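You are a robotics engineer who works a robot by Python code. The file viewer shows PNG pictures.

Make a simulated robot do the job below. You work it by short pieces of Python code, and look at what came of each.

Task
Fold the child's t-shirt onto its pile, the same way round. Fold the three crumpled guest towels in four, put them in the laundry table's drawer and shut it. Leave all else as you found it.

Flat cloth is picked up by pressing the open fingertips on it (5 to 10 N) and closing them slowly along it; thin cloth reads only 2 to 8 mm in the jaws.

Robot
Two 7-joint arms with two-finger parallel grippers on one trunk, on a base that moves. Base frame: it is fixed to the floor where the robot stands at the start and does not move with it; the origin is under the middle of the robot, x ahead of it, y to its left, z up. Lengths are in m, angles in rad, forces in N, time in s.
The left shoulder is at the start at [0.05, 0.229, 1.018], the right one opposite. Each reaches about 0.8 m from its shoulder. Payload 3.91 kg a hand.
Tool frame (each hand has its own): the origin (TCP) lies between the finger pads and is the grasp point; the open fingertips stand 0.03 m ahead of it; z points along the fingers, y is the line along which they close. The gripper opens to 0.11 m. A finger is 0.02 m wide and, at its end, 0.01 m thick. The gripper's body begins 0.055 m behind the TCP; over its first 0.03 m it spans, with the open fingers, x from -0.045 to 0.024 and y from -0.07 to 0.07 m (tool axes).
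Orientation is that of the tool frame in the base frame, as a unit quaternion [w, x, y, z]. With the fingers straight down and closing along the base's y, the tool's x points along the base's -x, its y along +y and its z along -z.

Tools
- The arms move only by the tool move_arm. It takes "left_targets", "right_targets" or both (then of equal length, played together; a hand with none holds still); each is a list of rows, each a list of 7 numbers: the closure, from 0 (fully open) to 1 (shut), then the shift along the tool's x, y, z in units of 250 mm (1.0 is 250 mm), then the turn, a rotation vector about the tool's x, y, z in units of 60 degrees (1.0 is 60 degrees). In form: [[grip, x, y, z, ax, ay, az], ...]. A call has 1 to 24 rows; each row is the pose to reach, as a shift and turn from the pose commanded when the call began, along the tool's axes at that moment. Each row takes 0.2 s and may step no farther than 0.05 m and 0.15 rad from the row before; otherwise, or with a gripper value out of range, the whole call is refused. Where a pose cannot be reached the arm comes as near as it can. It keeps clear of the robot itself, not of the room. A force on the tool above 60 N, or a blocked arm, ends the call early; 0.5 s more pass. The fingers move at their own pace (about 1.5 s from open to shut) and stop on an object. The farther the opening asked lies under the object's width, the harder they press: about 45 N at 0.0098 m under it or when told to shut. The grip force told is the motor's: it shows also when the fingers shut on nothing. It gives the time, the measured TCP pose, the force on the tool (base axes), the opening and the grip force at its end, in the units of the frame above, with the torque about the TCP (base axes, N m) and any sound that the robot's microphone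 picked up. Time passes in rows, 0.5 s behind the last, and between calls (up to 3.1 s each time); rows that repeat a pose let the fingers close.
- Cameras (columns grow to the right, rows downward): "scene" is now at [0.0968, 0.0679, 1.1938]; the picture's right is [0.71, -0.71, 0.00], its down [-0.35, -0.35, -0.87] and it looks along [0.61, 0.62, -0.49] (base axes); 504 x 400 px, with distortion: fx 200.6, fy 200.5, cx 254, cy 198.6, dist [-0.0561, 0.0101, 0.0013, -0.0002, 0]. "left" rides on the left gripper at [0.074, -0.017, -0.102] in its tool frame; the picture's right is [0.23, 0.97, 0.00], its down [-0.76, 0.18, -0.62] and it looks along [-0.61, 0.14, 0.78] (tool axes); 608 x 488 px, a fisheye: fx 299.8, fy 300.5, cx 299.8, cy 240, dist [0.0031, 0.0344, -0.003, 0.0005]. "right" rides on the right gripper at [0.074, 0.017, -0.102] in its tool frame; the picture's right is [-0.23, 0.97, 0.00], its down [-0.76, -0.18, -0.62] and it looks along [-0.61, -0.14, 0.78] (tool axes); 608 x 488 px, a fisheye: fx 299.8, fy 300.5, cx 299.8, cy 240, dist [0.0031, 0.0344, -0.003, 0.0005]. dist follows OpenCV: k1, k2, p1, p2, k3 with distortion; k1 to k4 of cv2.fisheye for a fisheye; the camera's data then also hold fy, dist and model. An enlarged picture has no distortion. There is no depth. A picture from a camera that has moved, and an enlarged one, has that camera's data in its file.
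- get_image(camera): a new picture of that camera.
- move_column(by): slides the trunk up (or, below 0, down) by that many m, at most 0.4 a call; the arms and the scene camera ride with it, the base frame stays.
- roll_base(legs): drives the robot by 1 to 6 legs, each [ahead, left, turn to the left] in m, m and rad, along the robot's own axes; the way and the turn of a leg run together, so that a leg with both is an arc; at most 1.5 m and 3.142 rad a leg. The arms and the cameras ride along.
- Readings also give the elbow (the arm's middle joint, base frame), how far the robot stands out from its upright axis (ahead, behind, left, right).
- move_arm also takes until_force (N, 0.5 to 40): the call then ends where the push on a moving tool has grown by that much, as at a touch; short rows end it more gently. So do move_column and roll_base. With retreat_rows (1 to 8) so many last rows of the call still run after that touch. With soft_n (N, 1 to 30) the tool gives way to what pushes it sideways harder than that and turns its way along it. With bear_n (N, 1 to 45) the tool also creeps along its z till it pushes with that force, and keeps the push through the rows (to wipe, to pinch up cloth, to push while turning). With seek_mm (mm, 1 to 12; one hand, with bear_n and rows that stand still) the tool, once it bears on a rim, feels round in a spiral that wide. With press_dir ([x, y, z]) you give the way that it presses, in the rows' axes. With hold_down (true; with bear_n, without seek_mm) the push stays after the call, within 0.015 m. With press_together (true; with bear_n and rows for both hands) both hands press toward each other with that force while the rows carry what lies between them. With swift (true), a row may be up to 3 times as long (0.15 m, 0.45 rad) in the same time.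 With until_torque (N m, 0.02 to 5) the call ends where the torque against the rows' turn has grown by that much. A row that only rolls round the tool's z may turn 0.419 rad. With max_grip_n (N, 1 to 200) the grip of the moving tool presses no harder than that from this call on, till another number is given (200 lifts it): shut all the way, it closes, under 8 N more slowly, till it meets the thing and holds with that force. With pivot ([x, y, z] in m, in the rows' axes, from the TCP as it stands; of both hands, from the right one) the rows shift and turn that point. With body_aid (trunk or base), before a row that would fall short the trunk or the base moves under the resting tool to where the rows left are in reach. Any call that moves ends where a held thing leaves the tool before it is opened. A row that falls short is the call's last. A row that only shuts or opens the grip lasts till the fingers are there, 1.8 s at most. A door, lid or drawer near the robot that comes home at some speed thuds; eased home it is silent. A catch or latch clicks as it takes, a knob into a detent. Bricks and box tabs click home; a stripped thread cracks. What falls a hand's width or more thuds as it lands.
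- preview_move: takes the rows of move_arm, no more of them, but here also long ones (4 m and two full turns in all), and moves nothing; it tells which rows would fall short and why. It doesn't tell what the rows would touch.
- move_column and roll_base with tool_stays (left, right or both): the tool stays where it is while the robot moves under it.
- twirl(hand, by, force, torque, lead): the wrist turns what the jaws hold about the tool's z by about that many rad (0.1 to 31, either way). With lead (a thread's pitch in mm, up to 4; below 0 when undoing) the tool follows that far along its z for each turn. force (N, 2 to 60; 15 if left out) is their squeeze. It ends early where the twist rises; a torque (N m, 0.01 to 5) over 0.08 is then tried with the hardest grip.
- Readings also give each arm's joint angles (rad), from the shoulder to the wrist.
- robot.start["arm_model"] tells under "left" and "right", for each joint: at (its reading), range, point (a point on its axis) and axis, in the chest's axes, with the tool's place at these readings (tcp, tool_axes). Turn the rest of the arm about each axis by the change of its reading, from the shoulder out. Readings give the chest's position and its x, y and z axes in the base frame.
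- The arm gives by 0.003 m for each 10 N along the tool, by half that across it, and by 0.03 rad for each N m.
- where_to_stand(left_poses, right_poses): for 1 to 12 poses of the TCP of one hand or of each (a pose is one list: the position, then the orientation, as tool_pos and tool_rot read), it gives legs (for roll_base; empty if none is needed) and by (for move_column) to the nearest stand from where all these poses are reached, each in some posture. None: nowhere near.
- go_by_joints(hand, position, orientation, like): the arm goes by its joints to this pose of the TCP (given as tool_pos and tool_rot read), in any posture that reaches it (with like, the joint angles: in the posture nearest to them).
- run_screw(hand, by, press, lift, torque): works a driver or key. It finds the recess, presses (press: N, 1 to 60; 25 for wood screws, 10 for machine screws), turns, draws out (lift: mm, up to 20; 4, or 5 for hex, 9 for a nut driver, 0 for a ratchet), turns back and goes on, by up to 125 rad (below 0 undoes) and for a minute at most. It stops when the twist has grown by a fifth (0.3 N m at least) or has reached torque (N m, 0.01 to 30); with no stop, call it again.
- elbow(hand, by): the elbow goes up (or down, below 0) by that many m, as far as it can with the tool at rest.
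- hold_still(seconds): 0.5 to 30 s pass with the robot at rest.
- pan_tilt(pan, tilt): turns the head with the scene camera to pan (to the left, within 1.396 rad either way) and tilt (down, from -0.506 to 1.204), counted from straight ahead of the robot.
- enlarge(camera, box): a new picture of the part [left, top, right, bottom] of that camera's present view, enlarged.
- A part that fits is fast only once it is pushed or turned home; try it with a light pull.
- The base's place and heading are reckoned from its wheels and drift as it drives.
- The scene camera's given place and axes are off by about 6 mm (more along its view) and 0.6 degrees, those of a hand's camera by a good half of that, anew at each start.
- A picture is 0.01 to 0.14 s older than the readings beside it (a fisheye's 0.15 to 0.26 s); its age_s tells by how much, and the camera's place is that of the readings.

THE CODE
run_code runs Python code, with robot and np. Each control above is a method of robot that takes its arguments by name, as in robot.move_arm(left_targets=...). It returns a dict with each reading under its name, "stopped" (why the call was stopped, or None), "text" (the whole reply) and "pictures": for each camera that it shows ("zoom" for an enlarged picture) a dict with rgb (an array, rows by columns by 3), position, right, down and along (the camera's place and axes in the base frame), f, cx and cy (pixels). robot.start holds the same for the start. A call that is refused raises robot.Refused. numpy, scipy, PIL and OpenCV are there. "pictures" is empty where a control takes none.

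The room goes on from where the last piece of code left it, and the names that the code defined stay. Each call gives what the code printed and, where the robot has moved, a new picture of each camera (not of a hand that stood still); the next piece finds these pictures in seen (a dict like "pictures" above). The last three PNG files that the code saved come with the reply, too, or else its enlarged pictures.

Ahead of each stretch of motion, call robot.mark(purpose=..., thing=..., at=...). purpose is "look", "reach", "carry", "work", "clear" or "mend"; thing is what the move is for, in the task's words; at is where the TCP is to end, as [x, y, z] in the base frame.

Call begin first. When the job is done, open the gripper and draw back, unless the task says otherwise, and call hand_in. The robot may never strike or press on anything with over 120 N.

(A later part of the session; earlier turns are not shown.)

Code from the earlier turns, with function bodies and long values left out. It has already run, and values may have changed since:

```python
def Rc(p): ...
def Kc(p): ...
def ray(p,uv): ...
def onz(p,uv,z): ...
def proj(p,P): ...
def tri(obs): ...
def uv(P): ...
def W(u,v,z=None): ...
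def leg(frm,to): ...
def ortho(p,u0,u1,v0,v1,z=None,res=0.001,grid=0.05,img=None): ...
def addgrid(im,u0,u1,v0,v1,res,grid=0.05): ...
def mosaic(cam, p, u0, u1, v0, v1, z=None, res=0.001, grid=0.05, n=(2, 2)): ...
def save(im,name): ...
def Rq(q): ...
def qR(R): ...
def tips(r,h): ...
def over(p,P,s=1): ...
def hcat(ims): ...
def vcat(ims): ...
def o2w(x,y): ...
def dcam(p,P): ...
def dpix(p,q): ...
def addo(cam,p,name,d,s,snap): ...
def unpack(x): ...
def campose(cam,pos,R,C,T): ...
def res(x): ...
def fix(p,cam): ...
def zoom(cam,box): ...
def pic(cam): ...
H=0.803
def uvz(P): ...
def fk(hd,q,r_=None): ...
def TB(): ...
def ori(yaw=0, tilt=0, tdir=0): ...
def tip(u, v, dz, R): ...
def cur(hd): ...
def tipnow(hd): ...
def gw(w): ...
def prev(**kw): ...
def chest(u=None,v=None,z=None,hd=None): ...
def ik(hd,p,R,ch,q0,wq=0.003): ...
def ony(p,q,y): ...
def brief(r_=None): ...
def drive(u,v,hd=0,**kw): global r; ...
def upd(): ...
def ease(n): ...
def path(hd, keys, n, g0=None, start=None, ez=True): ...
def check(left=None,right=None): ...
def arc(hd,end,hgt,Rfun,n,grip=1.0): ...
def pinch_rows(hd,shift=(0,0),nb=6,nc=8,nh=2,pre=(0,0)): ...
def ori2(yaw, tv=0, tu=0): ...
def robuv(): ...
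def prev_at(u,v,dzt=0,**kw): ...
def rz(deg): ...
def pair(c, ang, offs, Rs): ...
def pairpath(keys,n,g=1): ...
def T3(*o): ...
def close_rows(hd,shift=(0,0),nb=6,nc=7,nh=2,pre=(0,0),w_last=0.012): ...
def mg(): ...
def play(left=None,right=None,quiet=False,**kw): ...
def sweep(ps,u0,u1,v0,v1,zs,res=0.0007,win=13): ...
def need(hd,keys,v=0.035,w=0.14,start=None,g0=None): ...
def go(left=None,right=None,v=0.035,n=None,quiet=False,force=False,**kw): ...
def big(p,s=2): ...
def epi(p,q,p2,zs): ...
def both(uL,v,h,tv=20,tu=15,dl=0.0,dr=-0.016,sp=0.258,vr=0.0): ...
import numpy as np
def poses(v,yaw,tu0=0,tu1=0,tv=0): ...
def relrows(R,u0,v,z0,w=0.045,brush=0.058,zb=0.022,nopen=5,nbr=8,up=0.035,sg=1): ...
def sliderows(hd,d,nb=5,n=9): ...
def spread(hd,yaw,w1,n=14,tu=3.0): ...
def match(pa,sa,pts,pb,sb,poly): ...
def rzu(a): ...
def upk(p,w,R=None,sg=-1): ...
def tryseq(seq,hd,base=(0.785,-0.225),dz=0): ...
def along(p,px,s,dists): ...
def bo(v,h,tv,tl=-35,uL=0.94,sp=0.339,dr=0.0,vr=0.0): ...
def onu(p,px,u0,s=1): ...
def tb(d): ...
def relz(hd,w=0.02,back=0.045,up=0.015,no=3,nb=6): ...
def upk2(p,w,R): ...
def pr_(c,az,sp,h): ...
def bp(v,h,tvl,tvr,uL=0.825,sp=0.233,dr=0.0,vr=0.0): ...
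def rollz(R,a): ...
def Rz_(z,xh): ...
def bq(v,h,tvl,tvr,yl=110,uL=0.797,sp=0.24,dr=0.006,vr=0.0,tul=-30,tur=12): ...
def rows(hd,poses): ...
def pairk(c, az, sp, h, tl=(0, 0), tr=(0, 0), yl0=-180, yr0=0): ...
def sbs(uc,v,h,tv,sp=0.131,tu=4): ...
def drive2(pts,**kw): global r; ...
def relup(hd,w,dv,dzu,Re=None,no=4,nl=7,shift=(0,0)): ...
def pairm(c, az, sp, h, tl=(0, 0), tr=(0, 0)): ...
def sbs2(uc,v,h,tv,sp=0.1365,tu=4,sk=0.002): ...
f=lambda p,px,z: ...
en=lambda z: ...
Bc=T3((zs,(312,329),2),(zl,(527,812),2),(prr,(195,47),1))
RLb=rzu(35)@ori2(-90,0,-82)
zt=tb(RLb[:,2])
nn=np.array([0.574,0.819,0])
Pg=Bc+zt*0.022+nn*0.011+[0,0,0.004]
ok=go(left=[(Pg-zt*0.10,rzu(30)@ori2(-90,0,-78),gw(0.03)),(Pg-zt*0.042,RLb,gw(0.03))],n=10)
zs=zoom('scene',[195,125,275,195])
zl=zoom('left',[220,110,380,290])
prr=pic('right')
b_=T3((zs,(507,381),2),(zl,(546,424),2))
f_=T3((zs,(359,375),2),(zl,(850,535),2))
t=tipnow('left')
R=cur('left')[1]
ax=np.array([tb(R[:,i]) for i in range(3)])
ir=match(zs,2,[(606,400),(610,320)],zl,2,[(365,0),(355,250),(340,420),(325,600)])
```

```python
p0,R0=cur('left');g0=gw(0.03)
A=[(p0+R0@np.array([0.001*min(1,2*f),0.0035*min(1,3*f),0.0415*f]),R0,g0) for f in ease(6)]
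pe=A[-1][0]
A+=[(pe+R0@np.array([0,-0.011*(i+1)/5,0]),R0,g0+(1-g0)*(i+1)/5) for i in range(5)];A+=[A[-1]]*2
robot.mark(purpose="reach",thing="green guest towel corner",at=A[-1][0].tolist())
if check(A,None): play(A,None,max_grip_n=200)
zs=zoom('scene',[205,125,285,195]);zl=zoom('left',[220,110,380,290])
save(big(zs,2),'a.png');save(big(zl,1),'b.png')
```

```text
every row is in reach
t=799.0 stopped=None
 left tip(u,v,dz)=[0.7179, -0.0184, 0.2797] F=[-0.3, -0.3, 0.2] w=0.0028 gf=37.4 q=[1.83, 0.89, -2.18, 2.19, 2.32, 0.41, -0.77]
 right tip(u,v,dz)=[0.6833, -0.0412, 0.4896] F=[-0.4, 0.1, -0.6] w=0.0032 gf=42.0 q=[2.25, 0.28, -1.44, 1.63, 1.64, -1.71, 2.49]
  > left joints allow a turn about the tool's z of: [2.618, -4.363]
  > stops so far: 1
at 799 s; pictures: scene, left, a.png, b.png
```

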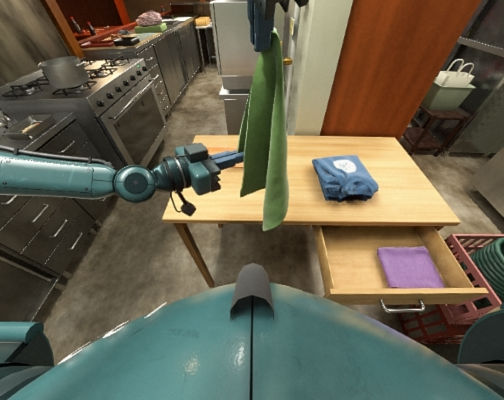

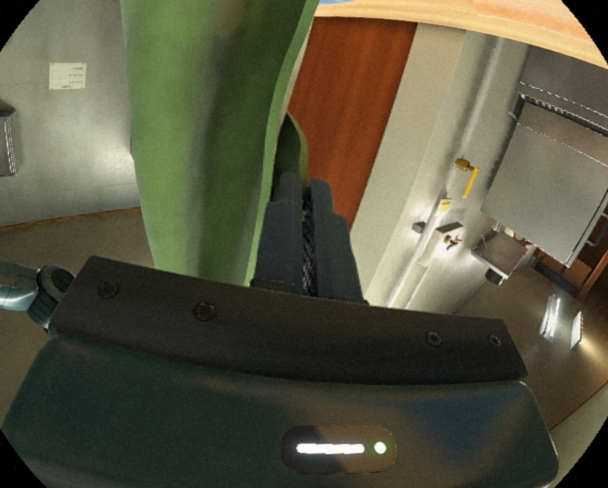

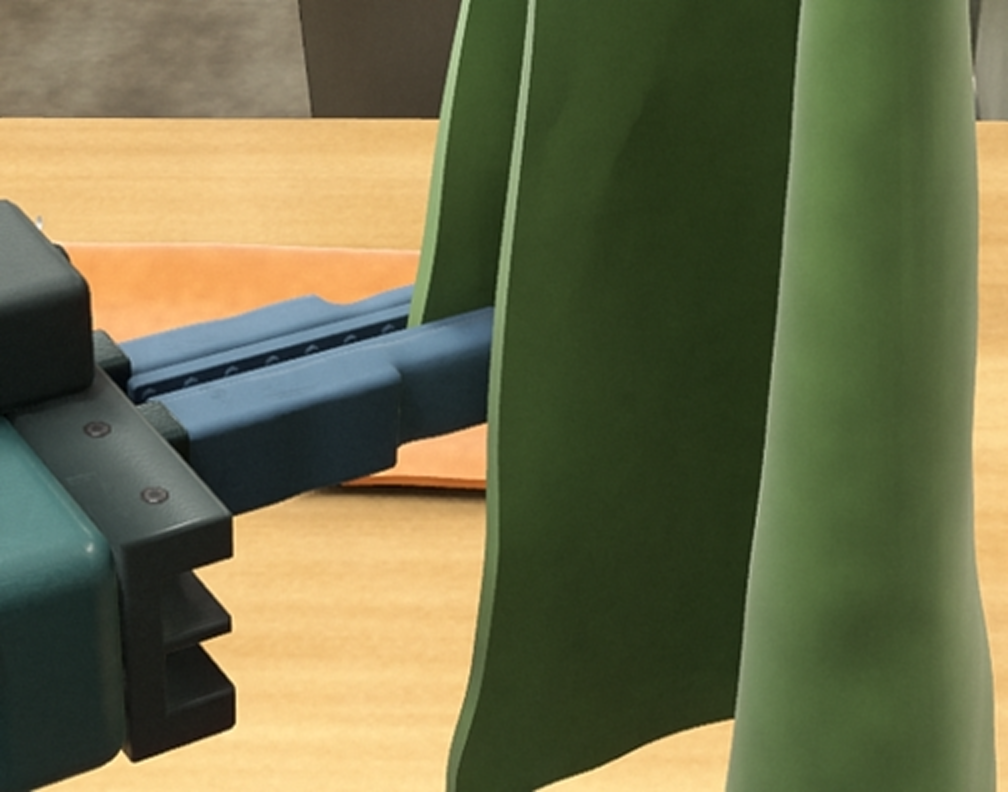

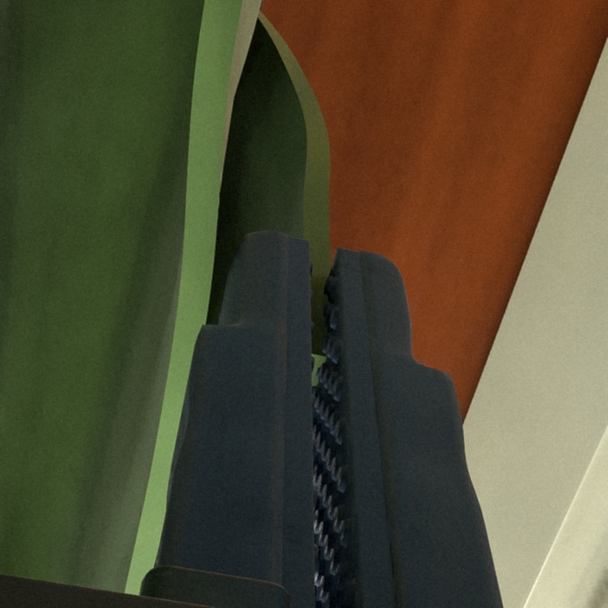

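```python
Lk=[((0.77,-0.025,0.345),rzu(15)@ori2(-90,12,-50),1),((0.815,-0.02,0.405),ori2(-90,30,-12),1)]
Rk=[((0.64,-0.03,0.465),ori2(12,32,4),1),((0.585,-0.02,0.405),ori2(90,25,8),1)]
n=24;A=path('left',Lk,n);B=path('right',Rk,n)
print([round(float(np.linalg.norm((x[0]+0.03*x[1][:,2])-(y[0]+0.03*y[1][:,2]))),3) for x,y in zip(A,B)],need('left',Lk),need('right',Rk))
check(A,B)
KK=[((0.82,0.1,0.28),ori2(-90,35,-12)),((0.82,0.22,0.15),ori2(-90,45,-12)),((0.82,0.12,0.1),ori2(-90,52,-12)),((0.82,0.02,0.02),ori2(-90,58,-12))]
print(tryseq([k[:2] for k in Lk]+KK,'left',base=tuple(robuv())))
```

```text
[0.211, 0.207, 0.202, 0.198, 0.193, 0.188, 0.184, 0.181, 0.178, 0.177, 0.176, 0.177, 0.178, 0.181, 0.184, 0.188, 0.193, 0.198, 0.204, 0.21, 0.216, 0.221, 0.226, 0.23] 12 24
every row is in reach
every row is in reach
at 799 s; pictures: scene
```

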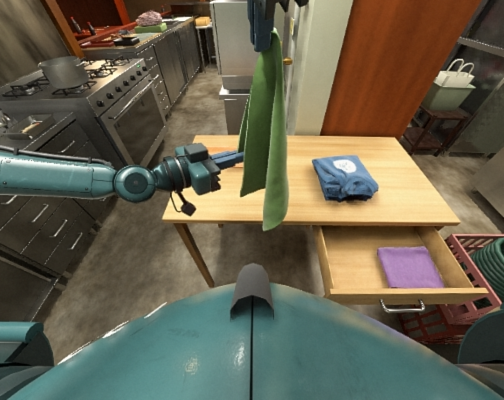

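```python
robot.mark(purpose="work",thing="green guest towel",at=B[-1][0].tolist())
play(A,B)
ps=pic('scene');pl=pic('left');prr=pic('right')
save(big(ps,2),'a.png');save(hcat([pl['rgb'],prr['rgb']]),'b.png')
```

```text
t=804.6 stopped=None
 left tip(u,v,dz)=[0.8149, -0.0194, 0.4055] F=[-0.2, -0.6, -0.4] w=0.0024 gf=36.7 q=[2.64, 0.64, -2.2, 1.93, 1.99, -1.02, -0.42]
 right tip(u,v,dz)=[0.5847, -0.02, 0.405] F=[-0.3, -0.4, -0.7] w=0.0032 gf=41.1 q=[1.98, 0.65, -1.38, 1.84, 1.64, -1.62, -0.32]
  > left joints allow a turn about the tool's z of: [2.618, -3.665]
  > right joints allow a turn about the tool's z of: [3.316, -2.618]
  > stops so far: 1
at 805 s; pictures: scene, right, left, a.png, b.png
```

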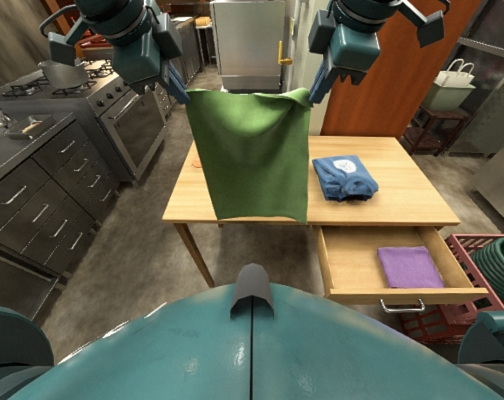

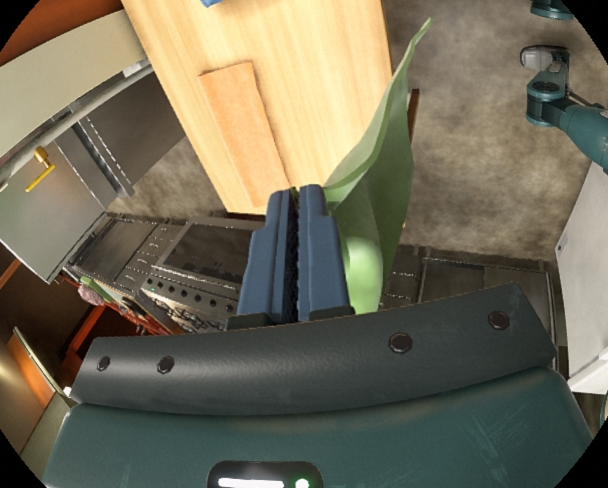

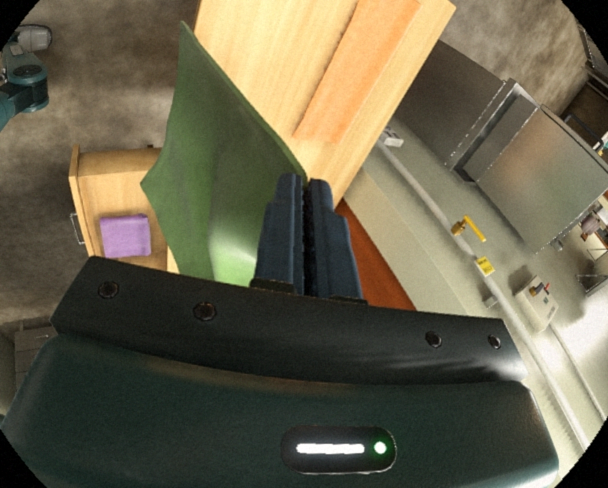

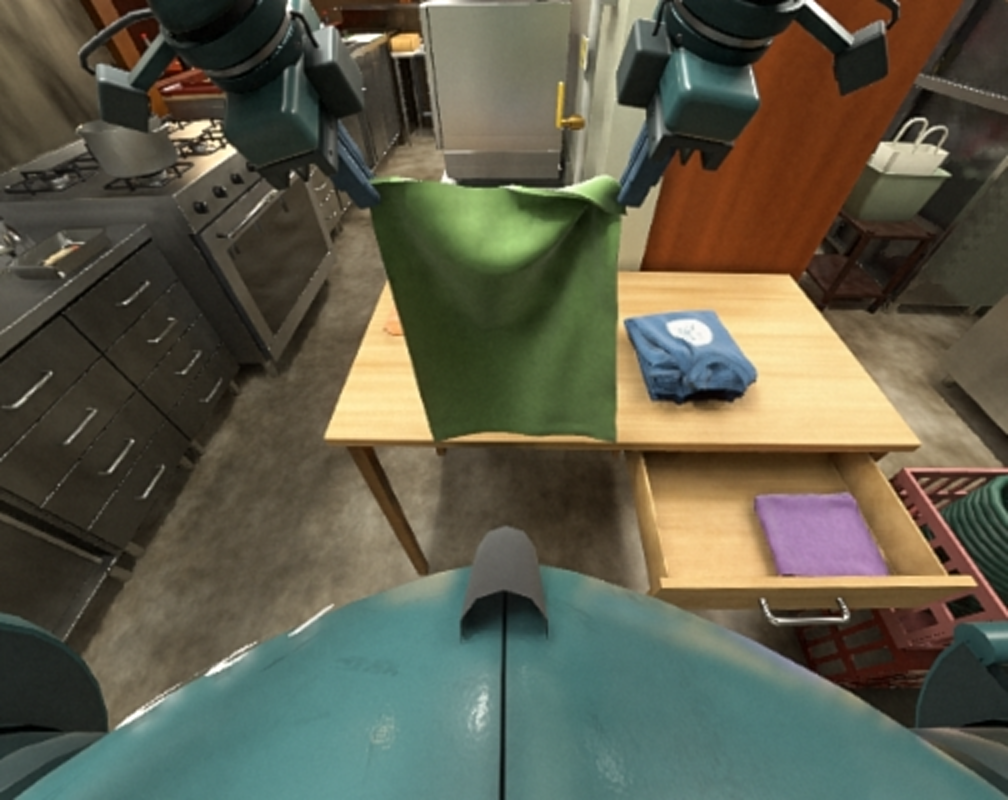

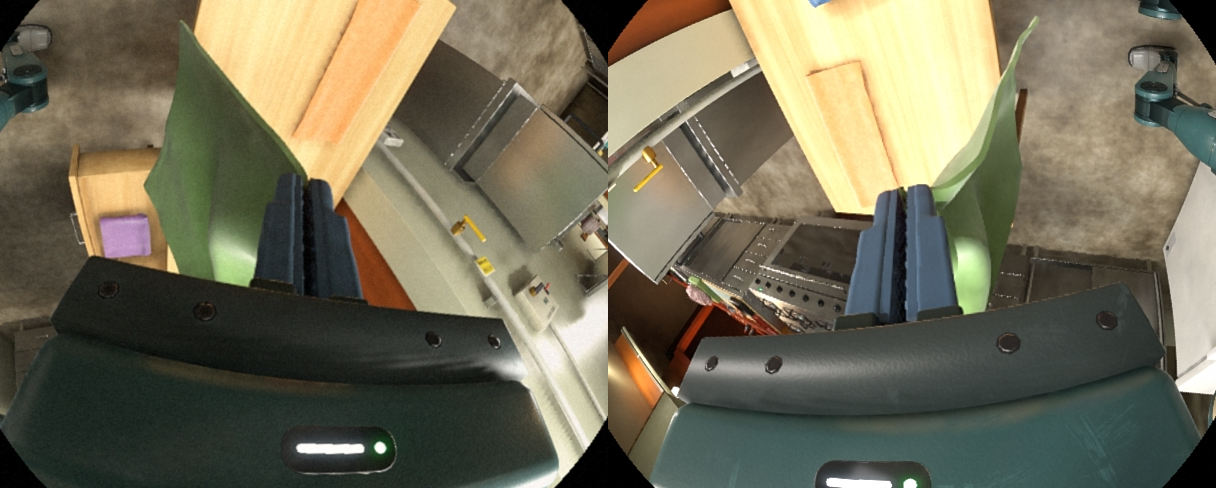

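```python
ps=pic('scene');pl=pic('left');prr=pic('right')
zs=zoom('scene',[205,190,320,235]);zs2=zoom('scene',[265,70,335,125]);zl=zoom('left',[120,0,260,220]);zr=zoom('right',[280,0,460,300])
save(hcat([big(zs,2),big(zs2,2)]),'a.png');save(big(zl,2),'b.png');save(big(zr,2),'c.png')
```

```text
at 808 s; pictures: b.png, c.png
```

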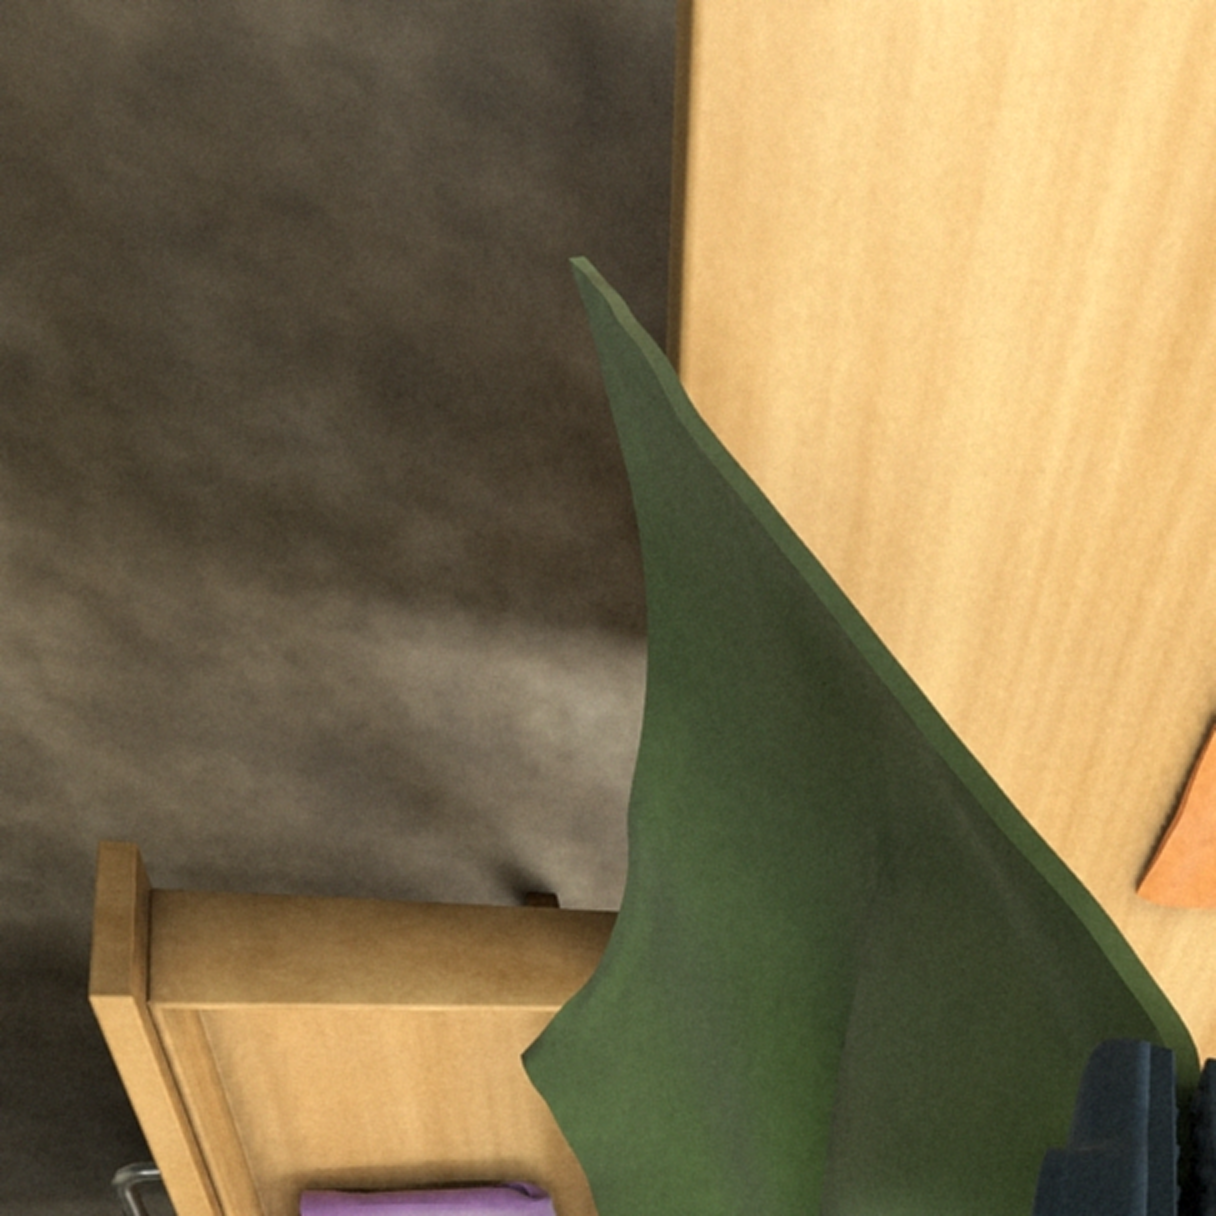

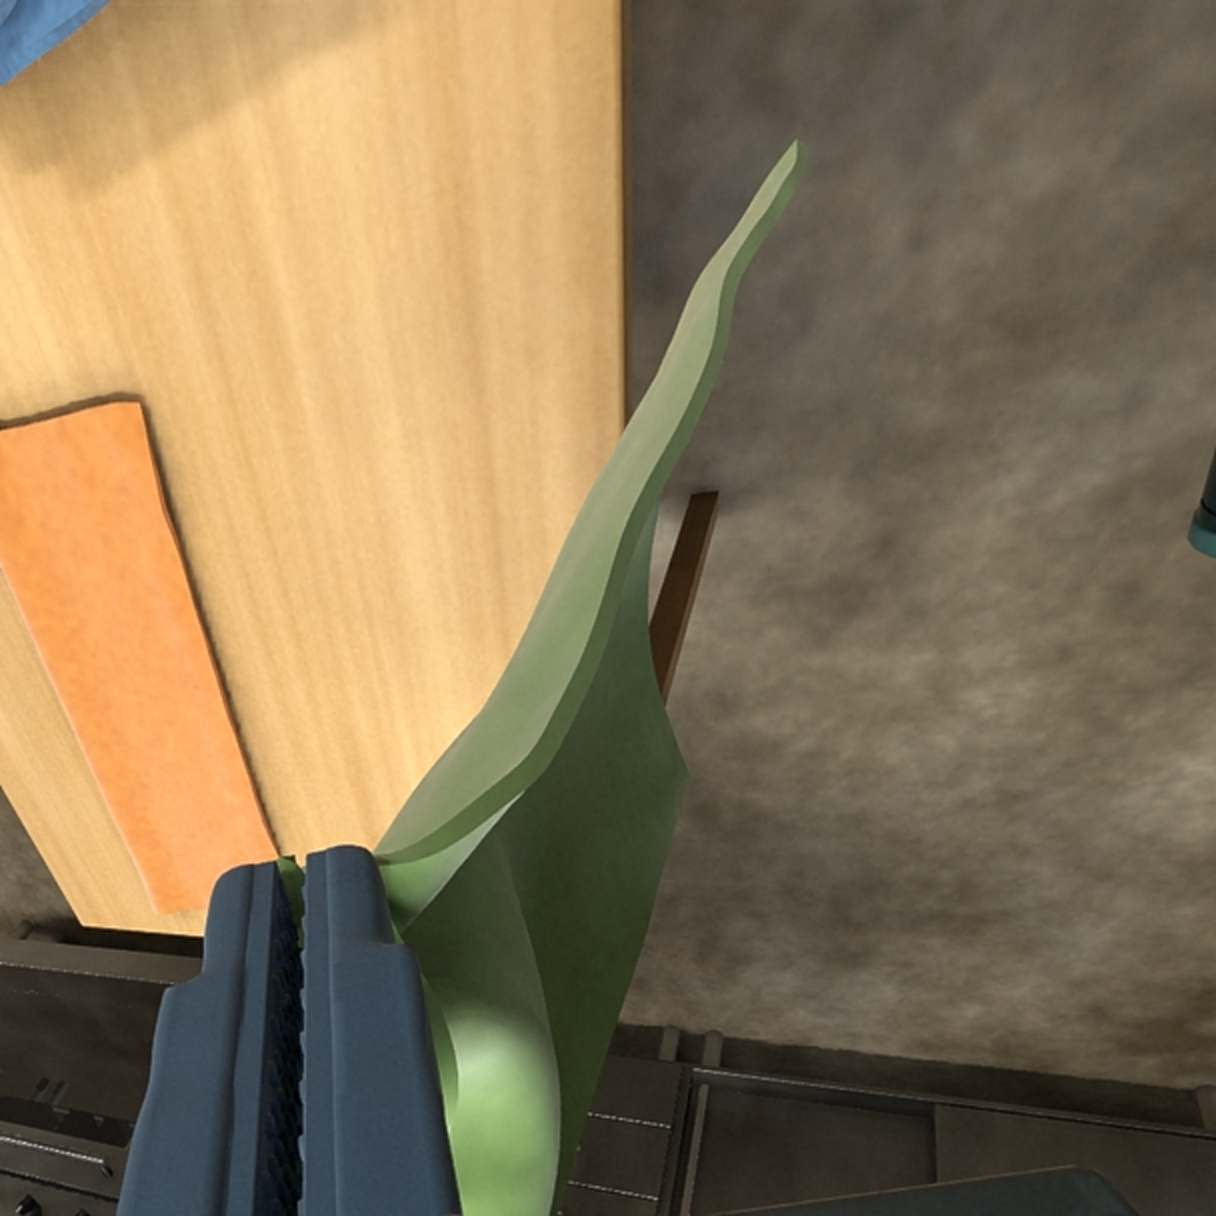

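```python
print('left bottom');DL=T3((zl,(577,259),2),(zr,(689,775),2))
print('right bottom');DR=T3((zl,(521,1057),2),(zr,(801,141),2))
print(np.linalg.norm(DL-DR),np.linalg.norm(DL-tipnow('left')),np.linalg.norm(DR-tipnow('right')))
save(big(zs2,2),'a.png');save(big(zs,2),'b.png')
```

```text
left bottom
[ 0.8043 -0.0338  0.0495] [0.0008 0.0008]
right bottom
[ 0.5494 -0.0696  0.091 ] [0.0034 0.0034]
0.2607181503325073 0.3564237893173367 0.31989136873624563
at 808 s; pictures: a.png, b.png
```

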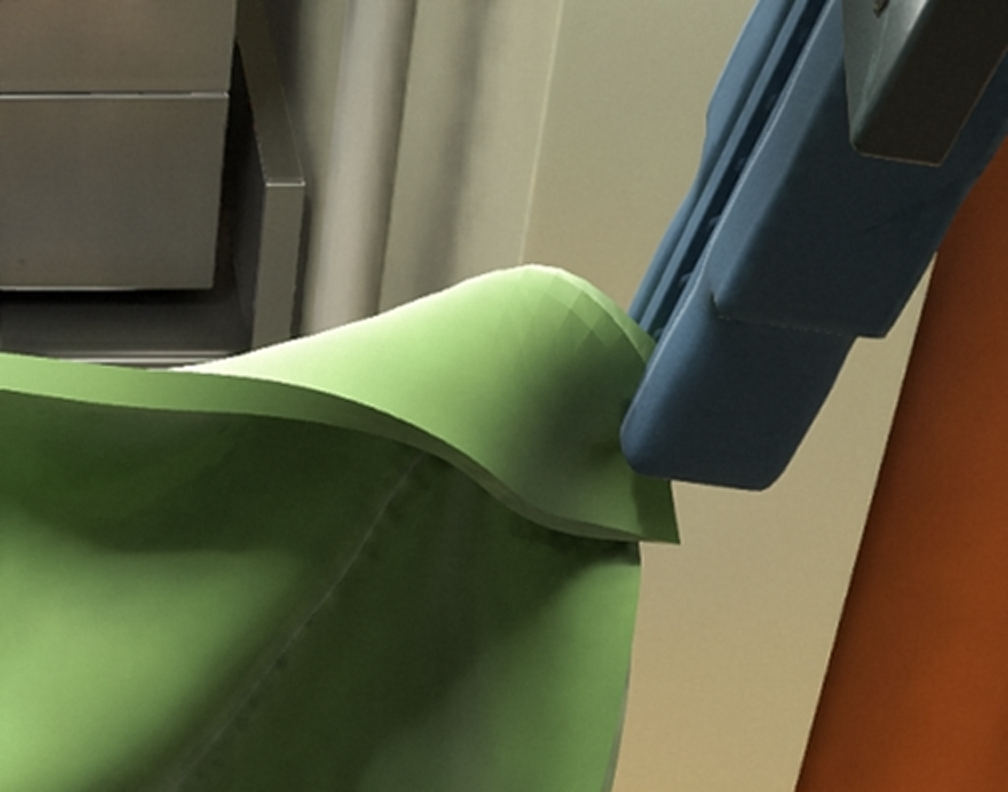

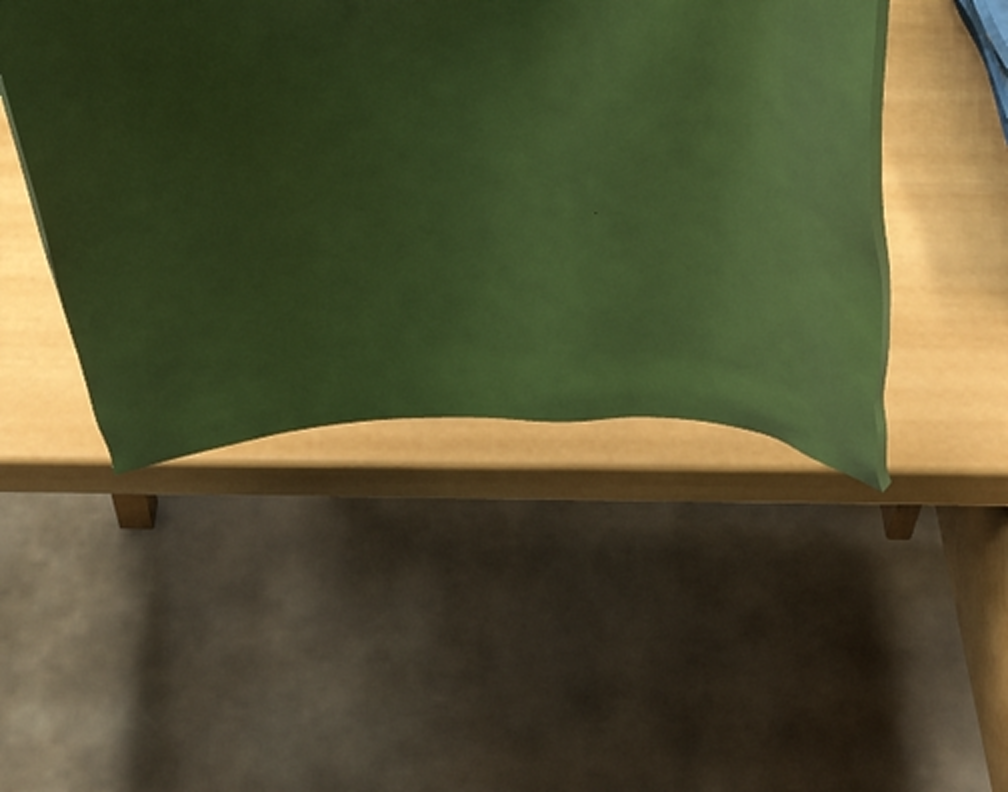

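```python
def bg(v,h,tvl,tvr,uL=0.82,sp=0.247,dr=-0.034,vr=0.012):
    return ((uL,v,h),ori2(-90,tvl,-12),1),((uL-sp,v+vr,h+dr),ori2(90,tvr,8),1)
KK=[bg(0.03,0.388,30,25),bg(0.075,0.356,32,26),bg(0.13,0.305,35,30),bg(0.185,0.235,40,36),bg(0.232,0.16,45,42)]
robot.mark(purpose="work",thing="green guest towel",at=tip(*KK[-1][1][0],KK[-1][1][1]).tolist())
ok=go(left=[k[0] for k in KK],right=[k[1] for k in KK],n=20);print(ok)
ps=pic('scene');zs=zoom('scene',[185,125,335,240]);pl=pic('left');prr=pic('right')
save(big(zs,2),'a.png');save(hcat([pl['rgb'],prr['rgb']]),'b.png')
```

```text
t=812.6 stopped=None
 left tip(u,v,dz)=[0.8199, 0.2315, 0.1602] F=[-0.2, -0.2, -0.1] w=0.0024 gf=37.2 q=[1.72, 0.35, -2.15, 1.16, 1.2, -0.53, -0.28]
 right tip(u,v,dz)=[0.5728, 0.2432, 0.1263] F=[-0.6, -0.8, -0.4] w=0.0032 gf=41.1 q=[1.42, 0.33, -1.66, 0.98, 1.03, -0.77, -0.6]
  > left joints allow a turn about the tool's z of: [2.793, -4.538]
  > right joints allow a turn about the tool's z of: [4.538, -2.443]
  > stops so far: 1
True
at 813 s; pictures: scene, right, left, a.png, b.png
```

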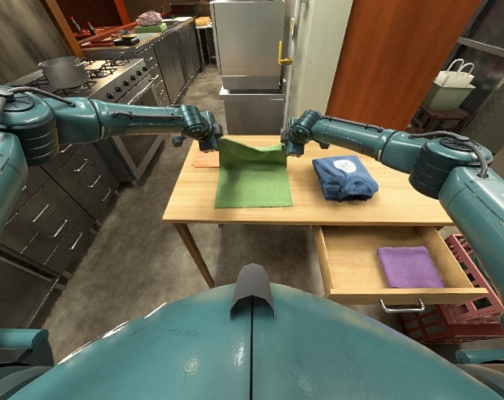

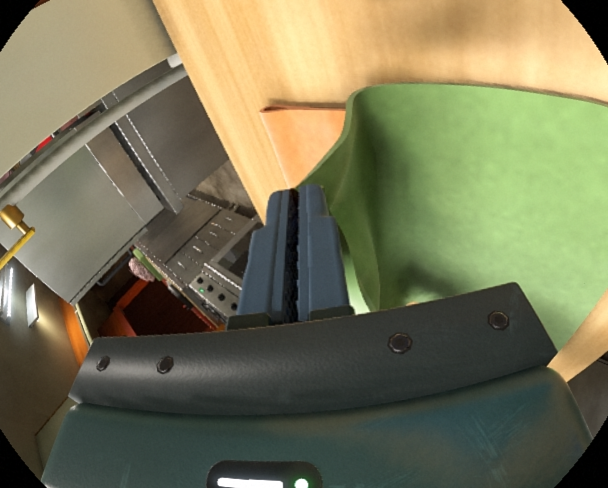

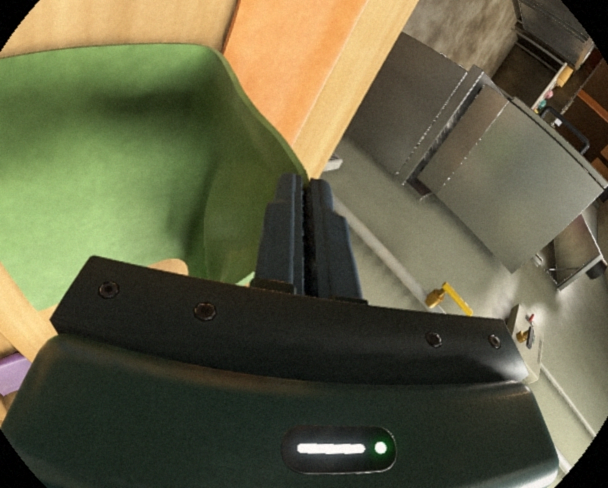

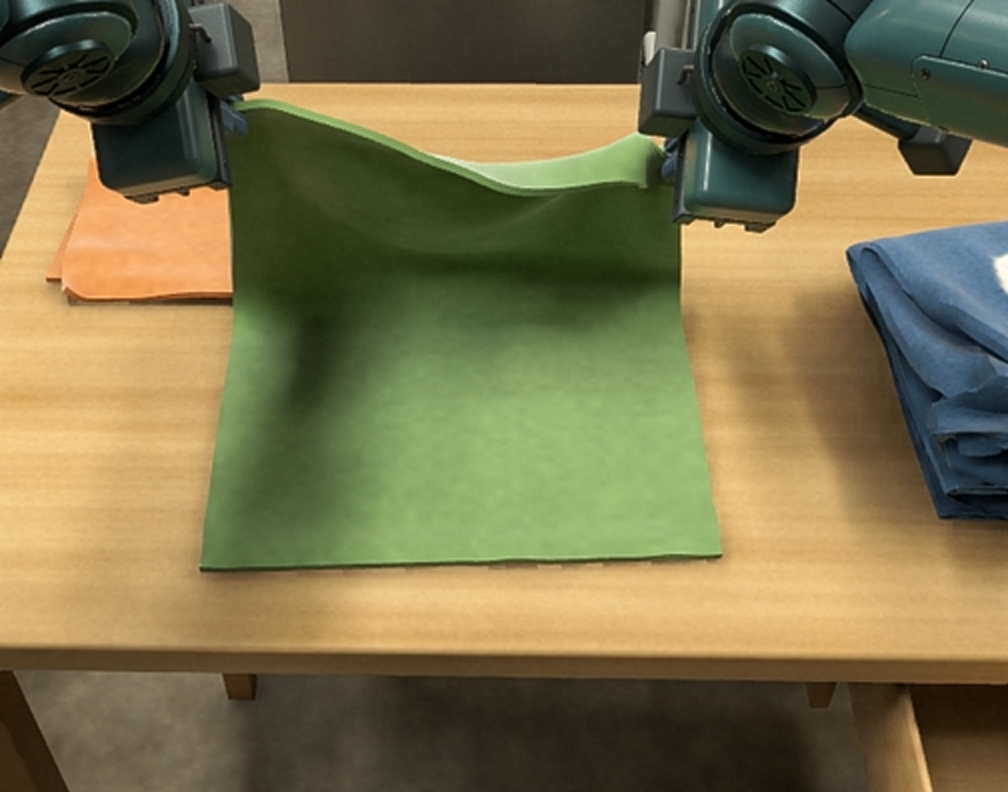

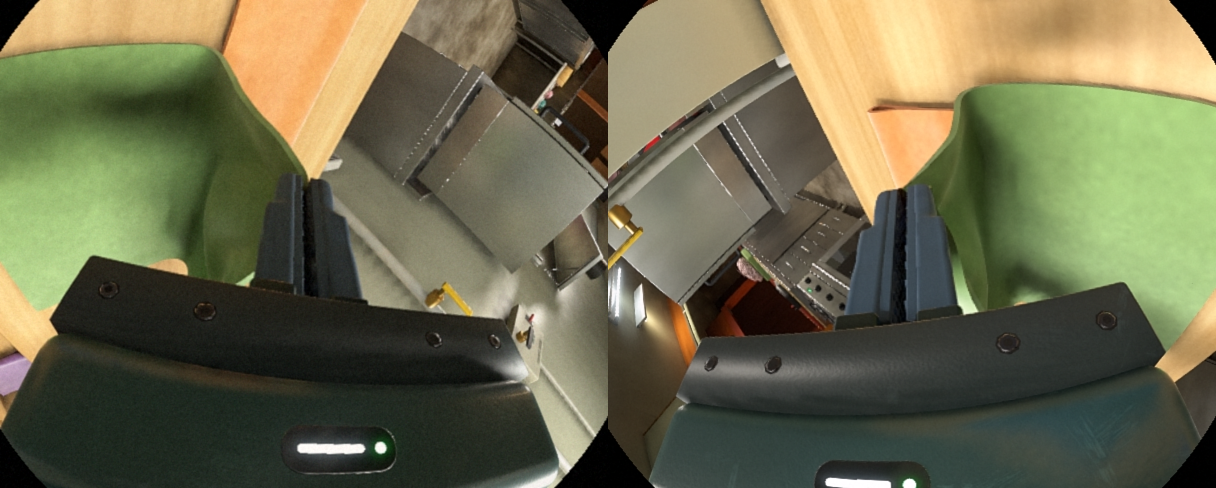

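```python
zs=zoom('scene',[185,125,335,240]);save(big(zs,2),'a.png')
print(np.round(uv(onz(zs,np.array([[202,568],[460,563],[721,554],[215,460],[229,360],[705,460],[686,340]])/2,H+0.003)),4))
print('table edge',np.round(uv(onz(zs,np.array([[60,648],[900,659]])/2,H)),4),'orange',np.round(uv(onz(zs,np.array([[200,299]])/2,H+0.002)),4))
```

```text
[[0.8343 0.0533]
 [0.6984 0.0554]
 [0.5603 0.0602]
 [0.837  0.1316]
 [0.8387 0.2152]
 [0.5604 0.1286]
 [0.5596 0.2299]]
table edge [[ 0.9003  0.0046]
 [ 0.4795 -0.0057]] orange [[0.8642 0.2741]]
at 813 s; pictures: a.png
```

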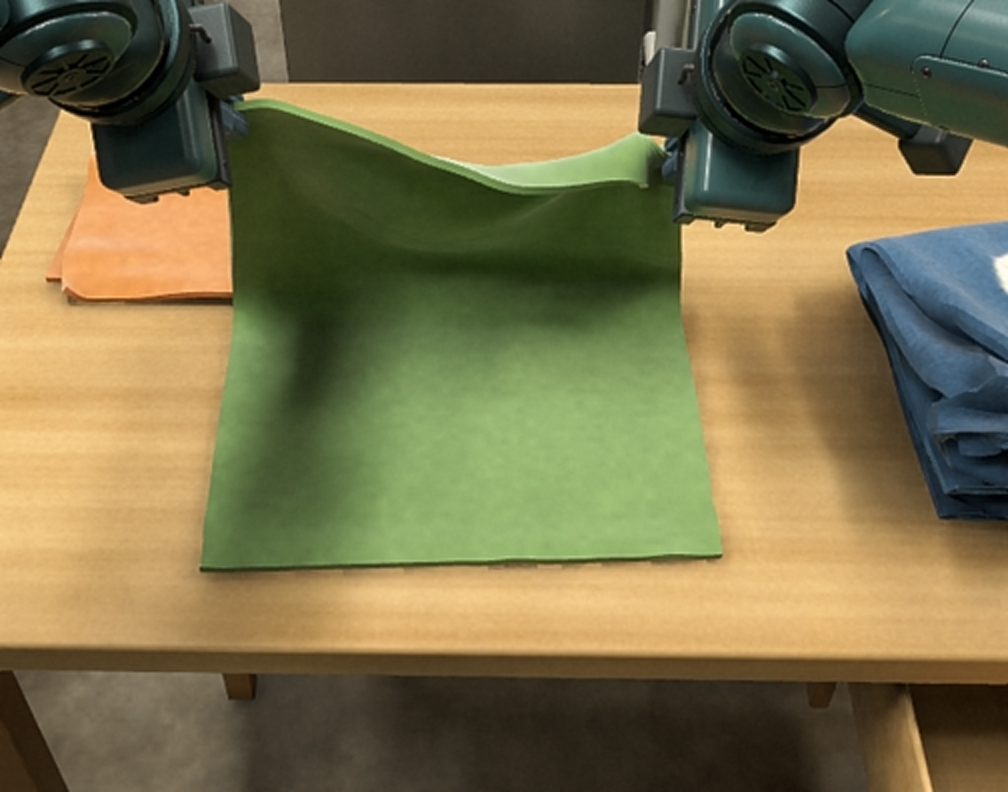

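```python
Lk=[((0.822,0.18,0.148),ori2(-90,48,-12),1),((0.823,0.115,0.10),ori2(-90,53,-12),1),((0.823,0.072,0.02),ori2(-90,57,-12),1)]
Rk=[((0.572,0.20,0.115),ori2(90,38,8),1),((0.571,0.15,0.08),ori2(90,32,8),1),((0.571,0.117,0.03),ori2(90,27,8),1)]
robot.mark(purpose="work",thing="green guest towel",at=tip(*Rk[-1][0],Rk[-1][1]).tolist())
ok=go(left=Lk,right=Rk,n=15);print(ok)
ps=pic('scene');zs=zoom('scene',[185,135,335,240]);pl=pic('left');prr=pic('right')
zl=zoom('left',[150,70,450,310]);zr=zoom('right',[170,70,470,310])
save(big(zs,2),'a.png');save(hcat([zl['rgb'],zr['rgb']]),'b.png')
```

```text
t=816.8 stopped=None
 left tip(u,v,dz)=[0.8227, 0.0718, 0.0199] F=[0.0, -0.6, -0.1] w=0.0024 gf=36.8 q=[1.28, 0.6, -2.05, 1.73, -0.08, -0.97, 0.61]
 right tip(u,v,dz)=[0.5716, 0.1178, 0.0294] F=[-0.8, -0.6, -0.2] w=0.0032 gf=41.5 q=[1.32, 0.5, -1.72, 1.37, 1.03, -0.89, -0.44]
  > left joints allow a turn about the tool's z of: [4.014, -4.189]
  > right joints allow a turn about the tool's z of: [4.538, -2.793]
  > stops so far: 1
True
at 817 s; pictures: scene, right, left, a.png, b.png
```

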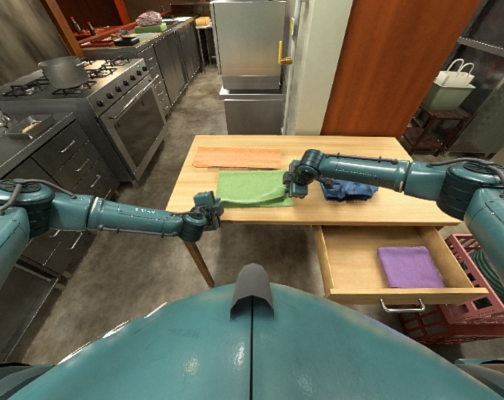

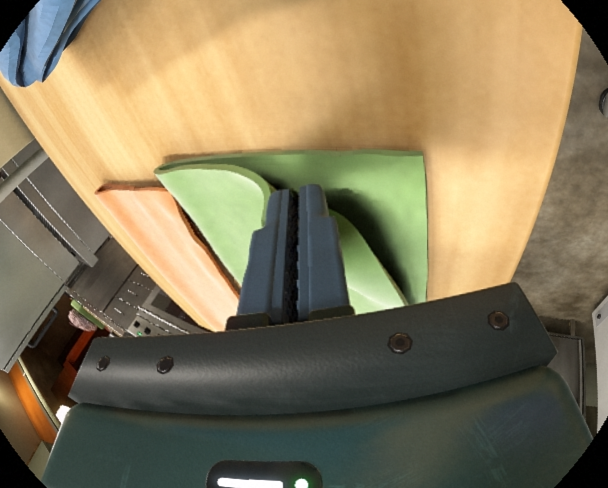

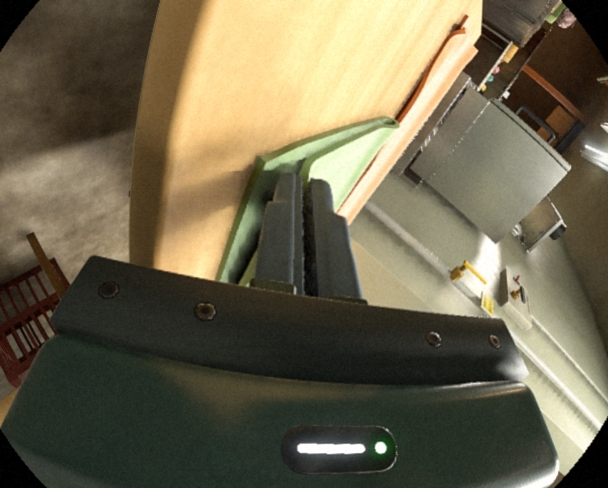

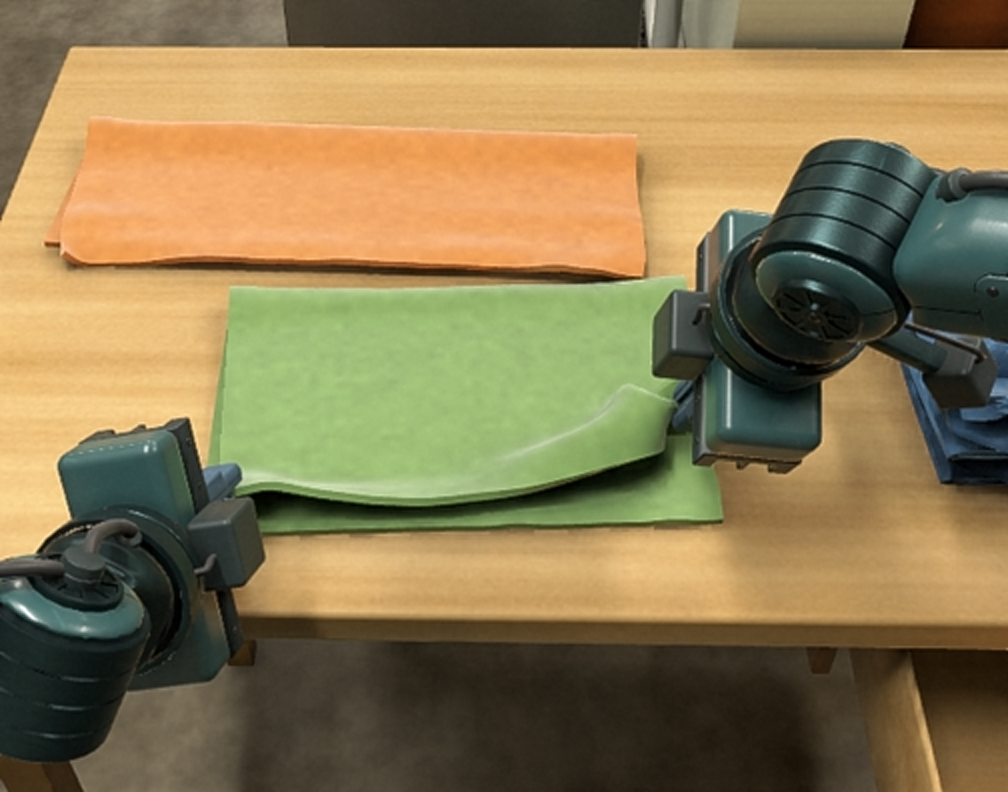

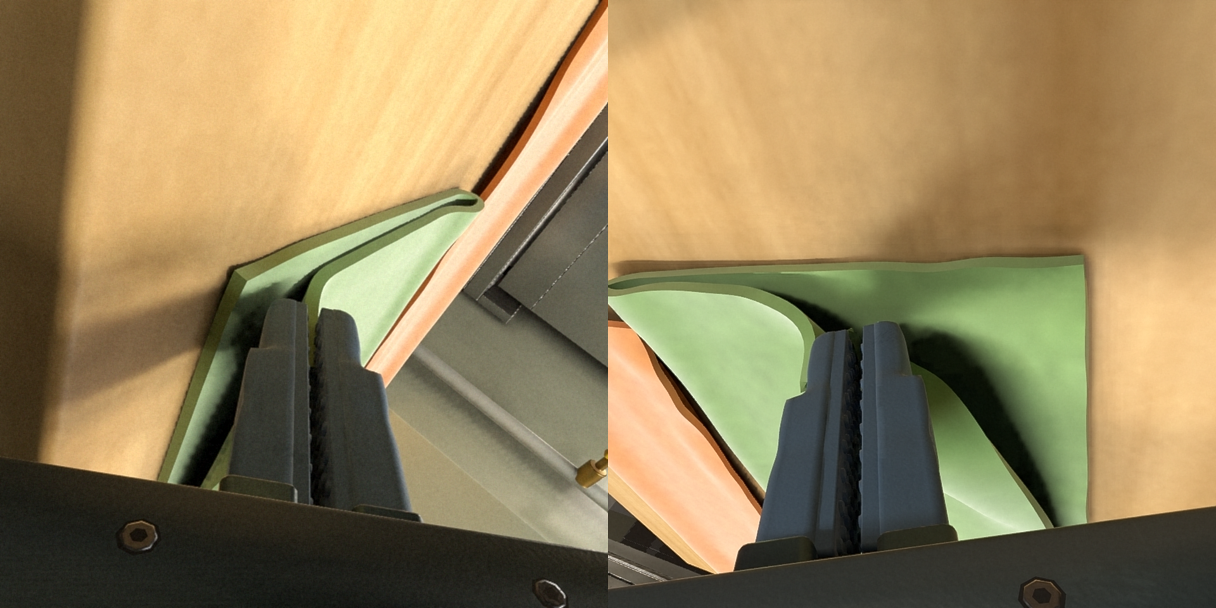

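```python
print('fold',np.round(uv(onz(zs,np.array([[230,287],[450,286],[600,282],[683,277]])/2,H+0.008)),4))
print('hem',np.round(uv(onz(zs,np.array([[270,531],[460,527],[721,519]])/2,H+0.003)),4))
print('right cam fold, hem',np.round(uv(onz(prr,np.array([[156,171]]),H+0.008)),4),np.round(uv(onz(prr,np.array([[424,154]]),H+0.003)),4))
print('left cam fold, hem',np.round(uv(onz(pl,np.array([[399,122]]),H+0.008)),4),np.round(uv(onz(pl,np.array([[262,160]]),H+0.003)),4))
```

```text
fold [[0.8402 0.244 ]
 [0.7043 0.2431]
 [0.6118 0.2457]
 [0.5601 0.2497]]
hem [[0.7981 0.0543]
 [0.6983 0.056 ]
 [0.5606 0.0601]]
right cam fold, hem [[0.5627 0.2578]] [[0.5572 0.0622]]
left cam fold, hem [[0.8323 0.2784]] [[0.8354 0.0529]]
at 817 s; pictures: none, as the robot has not moved
```

```python
RLc=cur('left')[1];RRc=cur('right')[1];tl,tr=tipnow('left'),tipnow('right')
go(left=[(tl+[0.001,-0.005,-0.001],RLc,1)],right=[(tr+[0,-0.01,-0.001],RRc,1)],n=3,quiet=True)
A=relz('left',w=0.02,back=0.05,up=0.02,no=4,nb=7)
B=relup('right',0.035,(0.0,-0.04),0.06,shift=(0,-0.012))
print(len(A),len(B))
robot.mark(purpose="clear",thing="green guest towel",at=B[-1][0].tolist())
if check(A,B): play(A,B)
ps=pic('scene');pl=pic('left');prr=pic('right')
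m=mosaic('scene',ps,0.50,0.90,0.0,0.30,z=H+0.006,res=0.0004,grid=0.02,n=(2,2));save(m,'a.png')
m=mosaic('right',prr,0.50,0.90,0.0,0.30,z=H+0.006,res=0.0004,grid=0.02,n=(2,2));save(m,'b.png')
```

```text
13 13
every row is in reach
t=820.8 stopped=None
 left tip(u,v,dz)=[0.8309, 0.0294, 0.0711] F=[0.2, -0.5, -0.3] w=0.0196 gf=0.1 q=[1.36, 0.73, -2.06, 2.01, -0.03, -1.1, 0.55]
 right tip(u,v,dz)=[0.5711, 0.0554, 0.0888] F=[-0.8, -0.6, -0.1] w=0.0347 gf=0.1 q=[1.41, 0.66, -1.72, 1.75, 0.98, -1.06, -0.26]
  > left joints allow a turn about the tool's z of: [4.014, -4.189]
  > right joints allow a turn about the tool's z of: [4.363, -3.142]
  > stops so far: 1
at 821 s; pictures: scene, right, left, a.png, b.png
```

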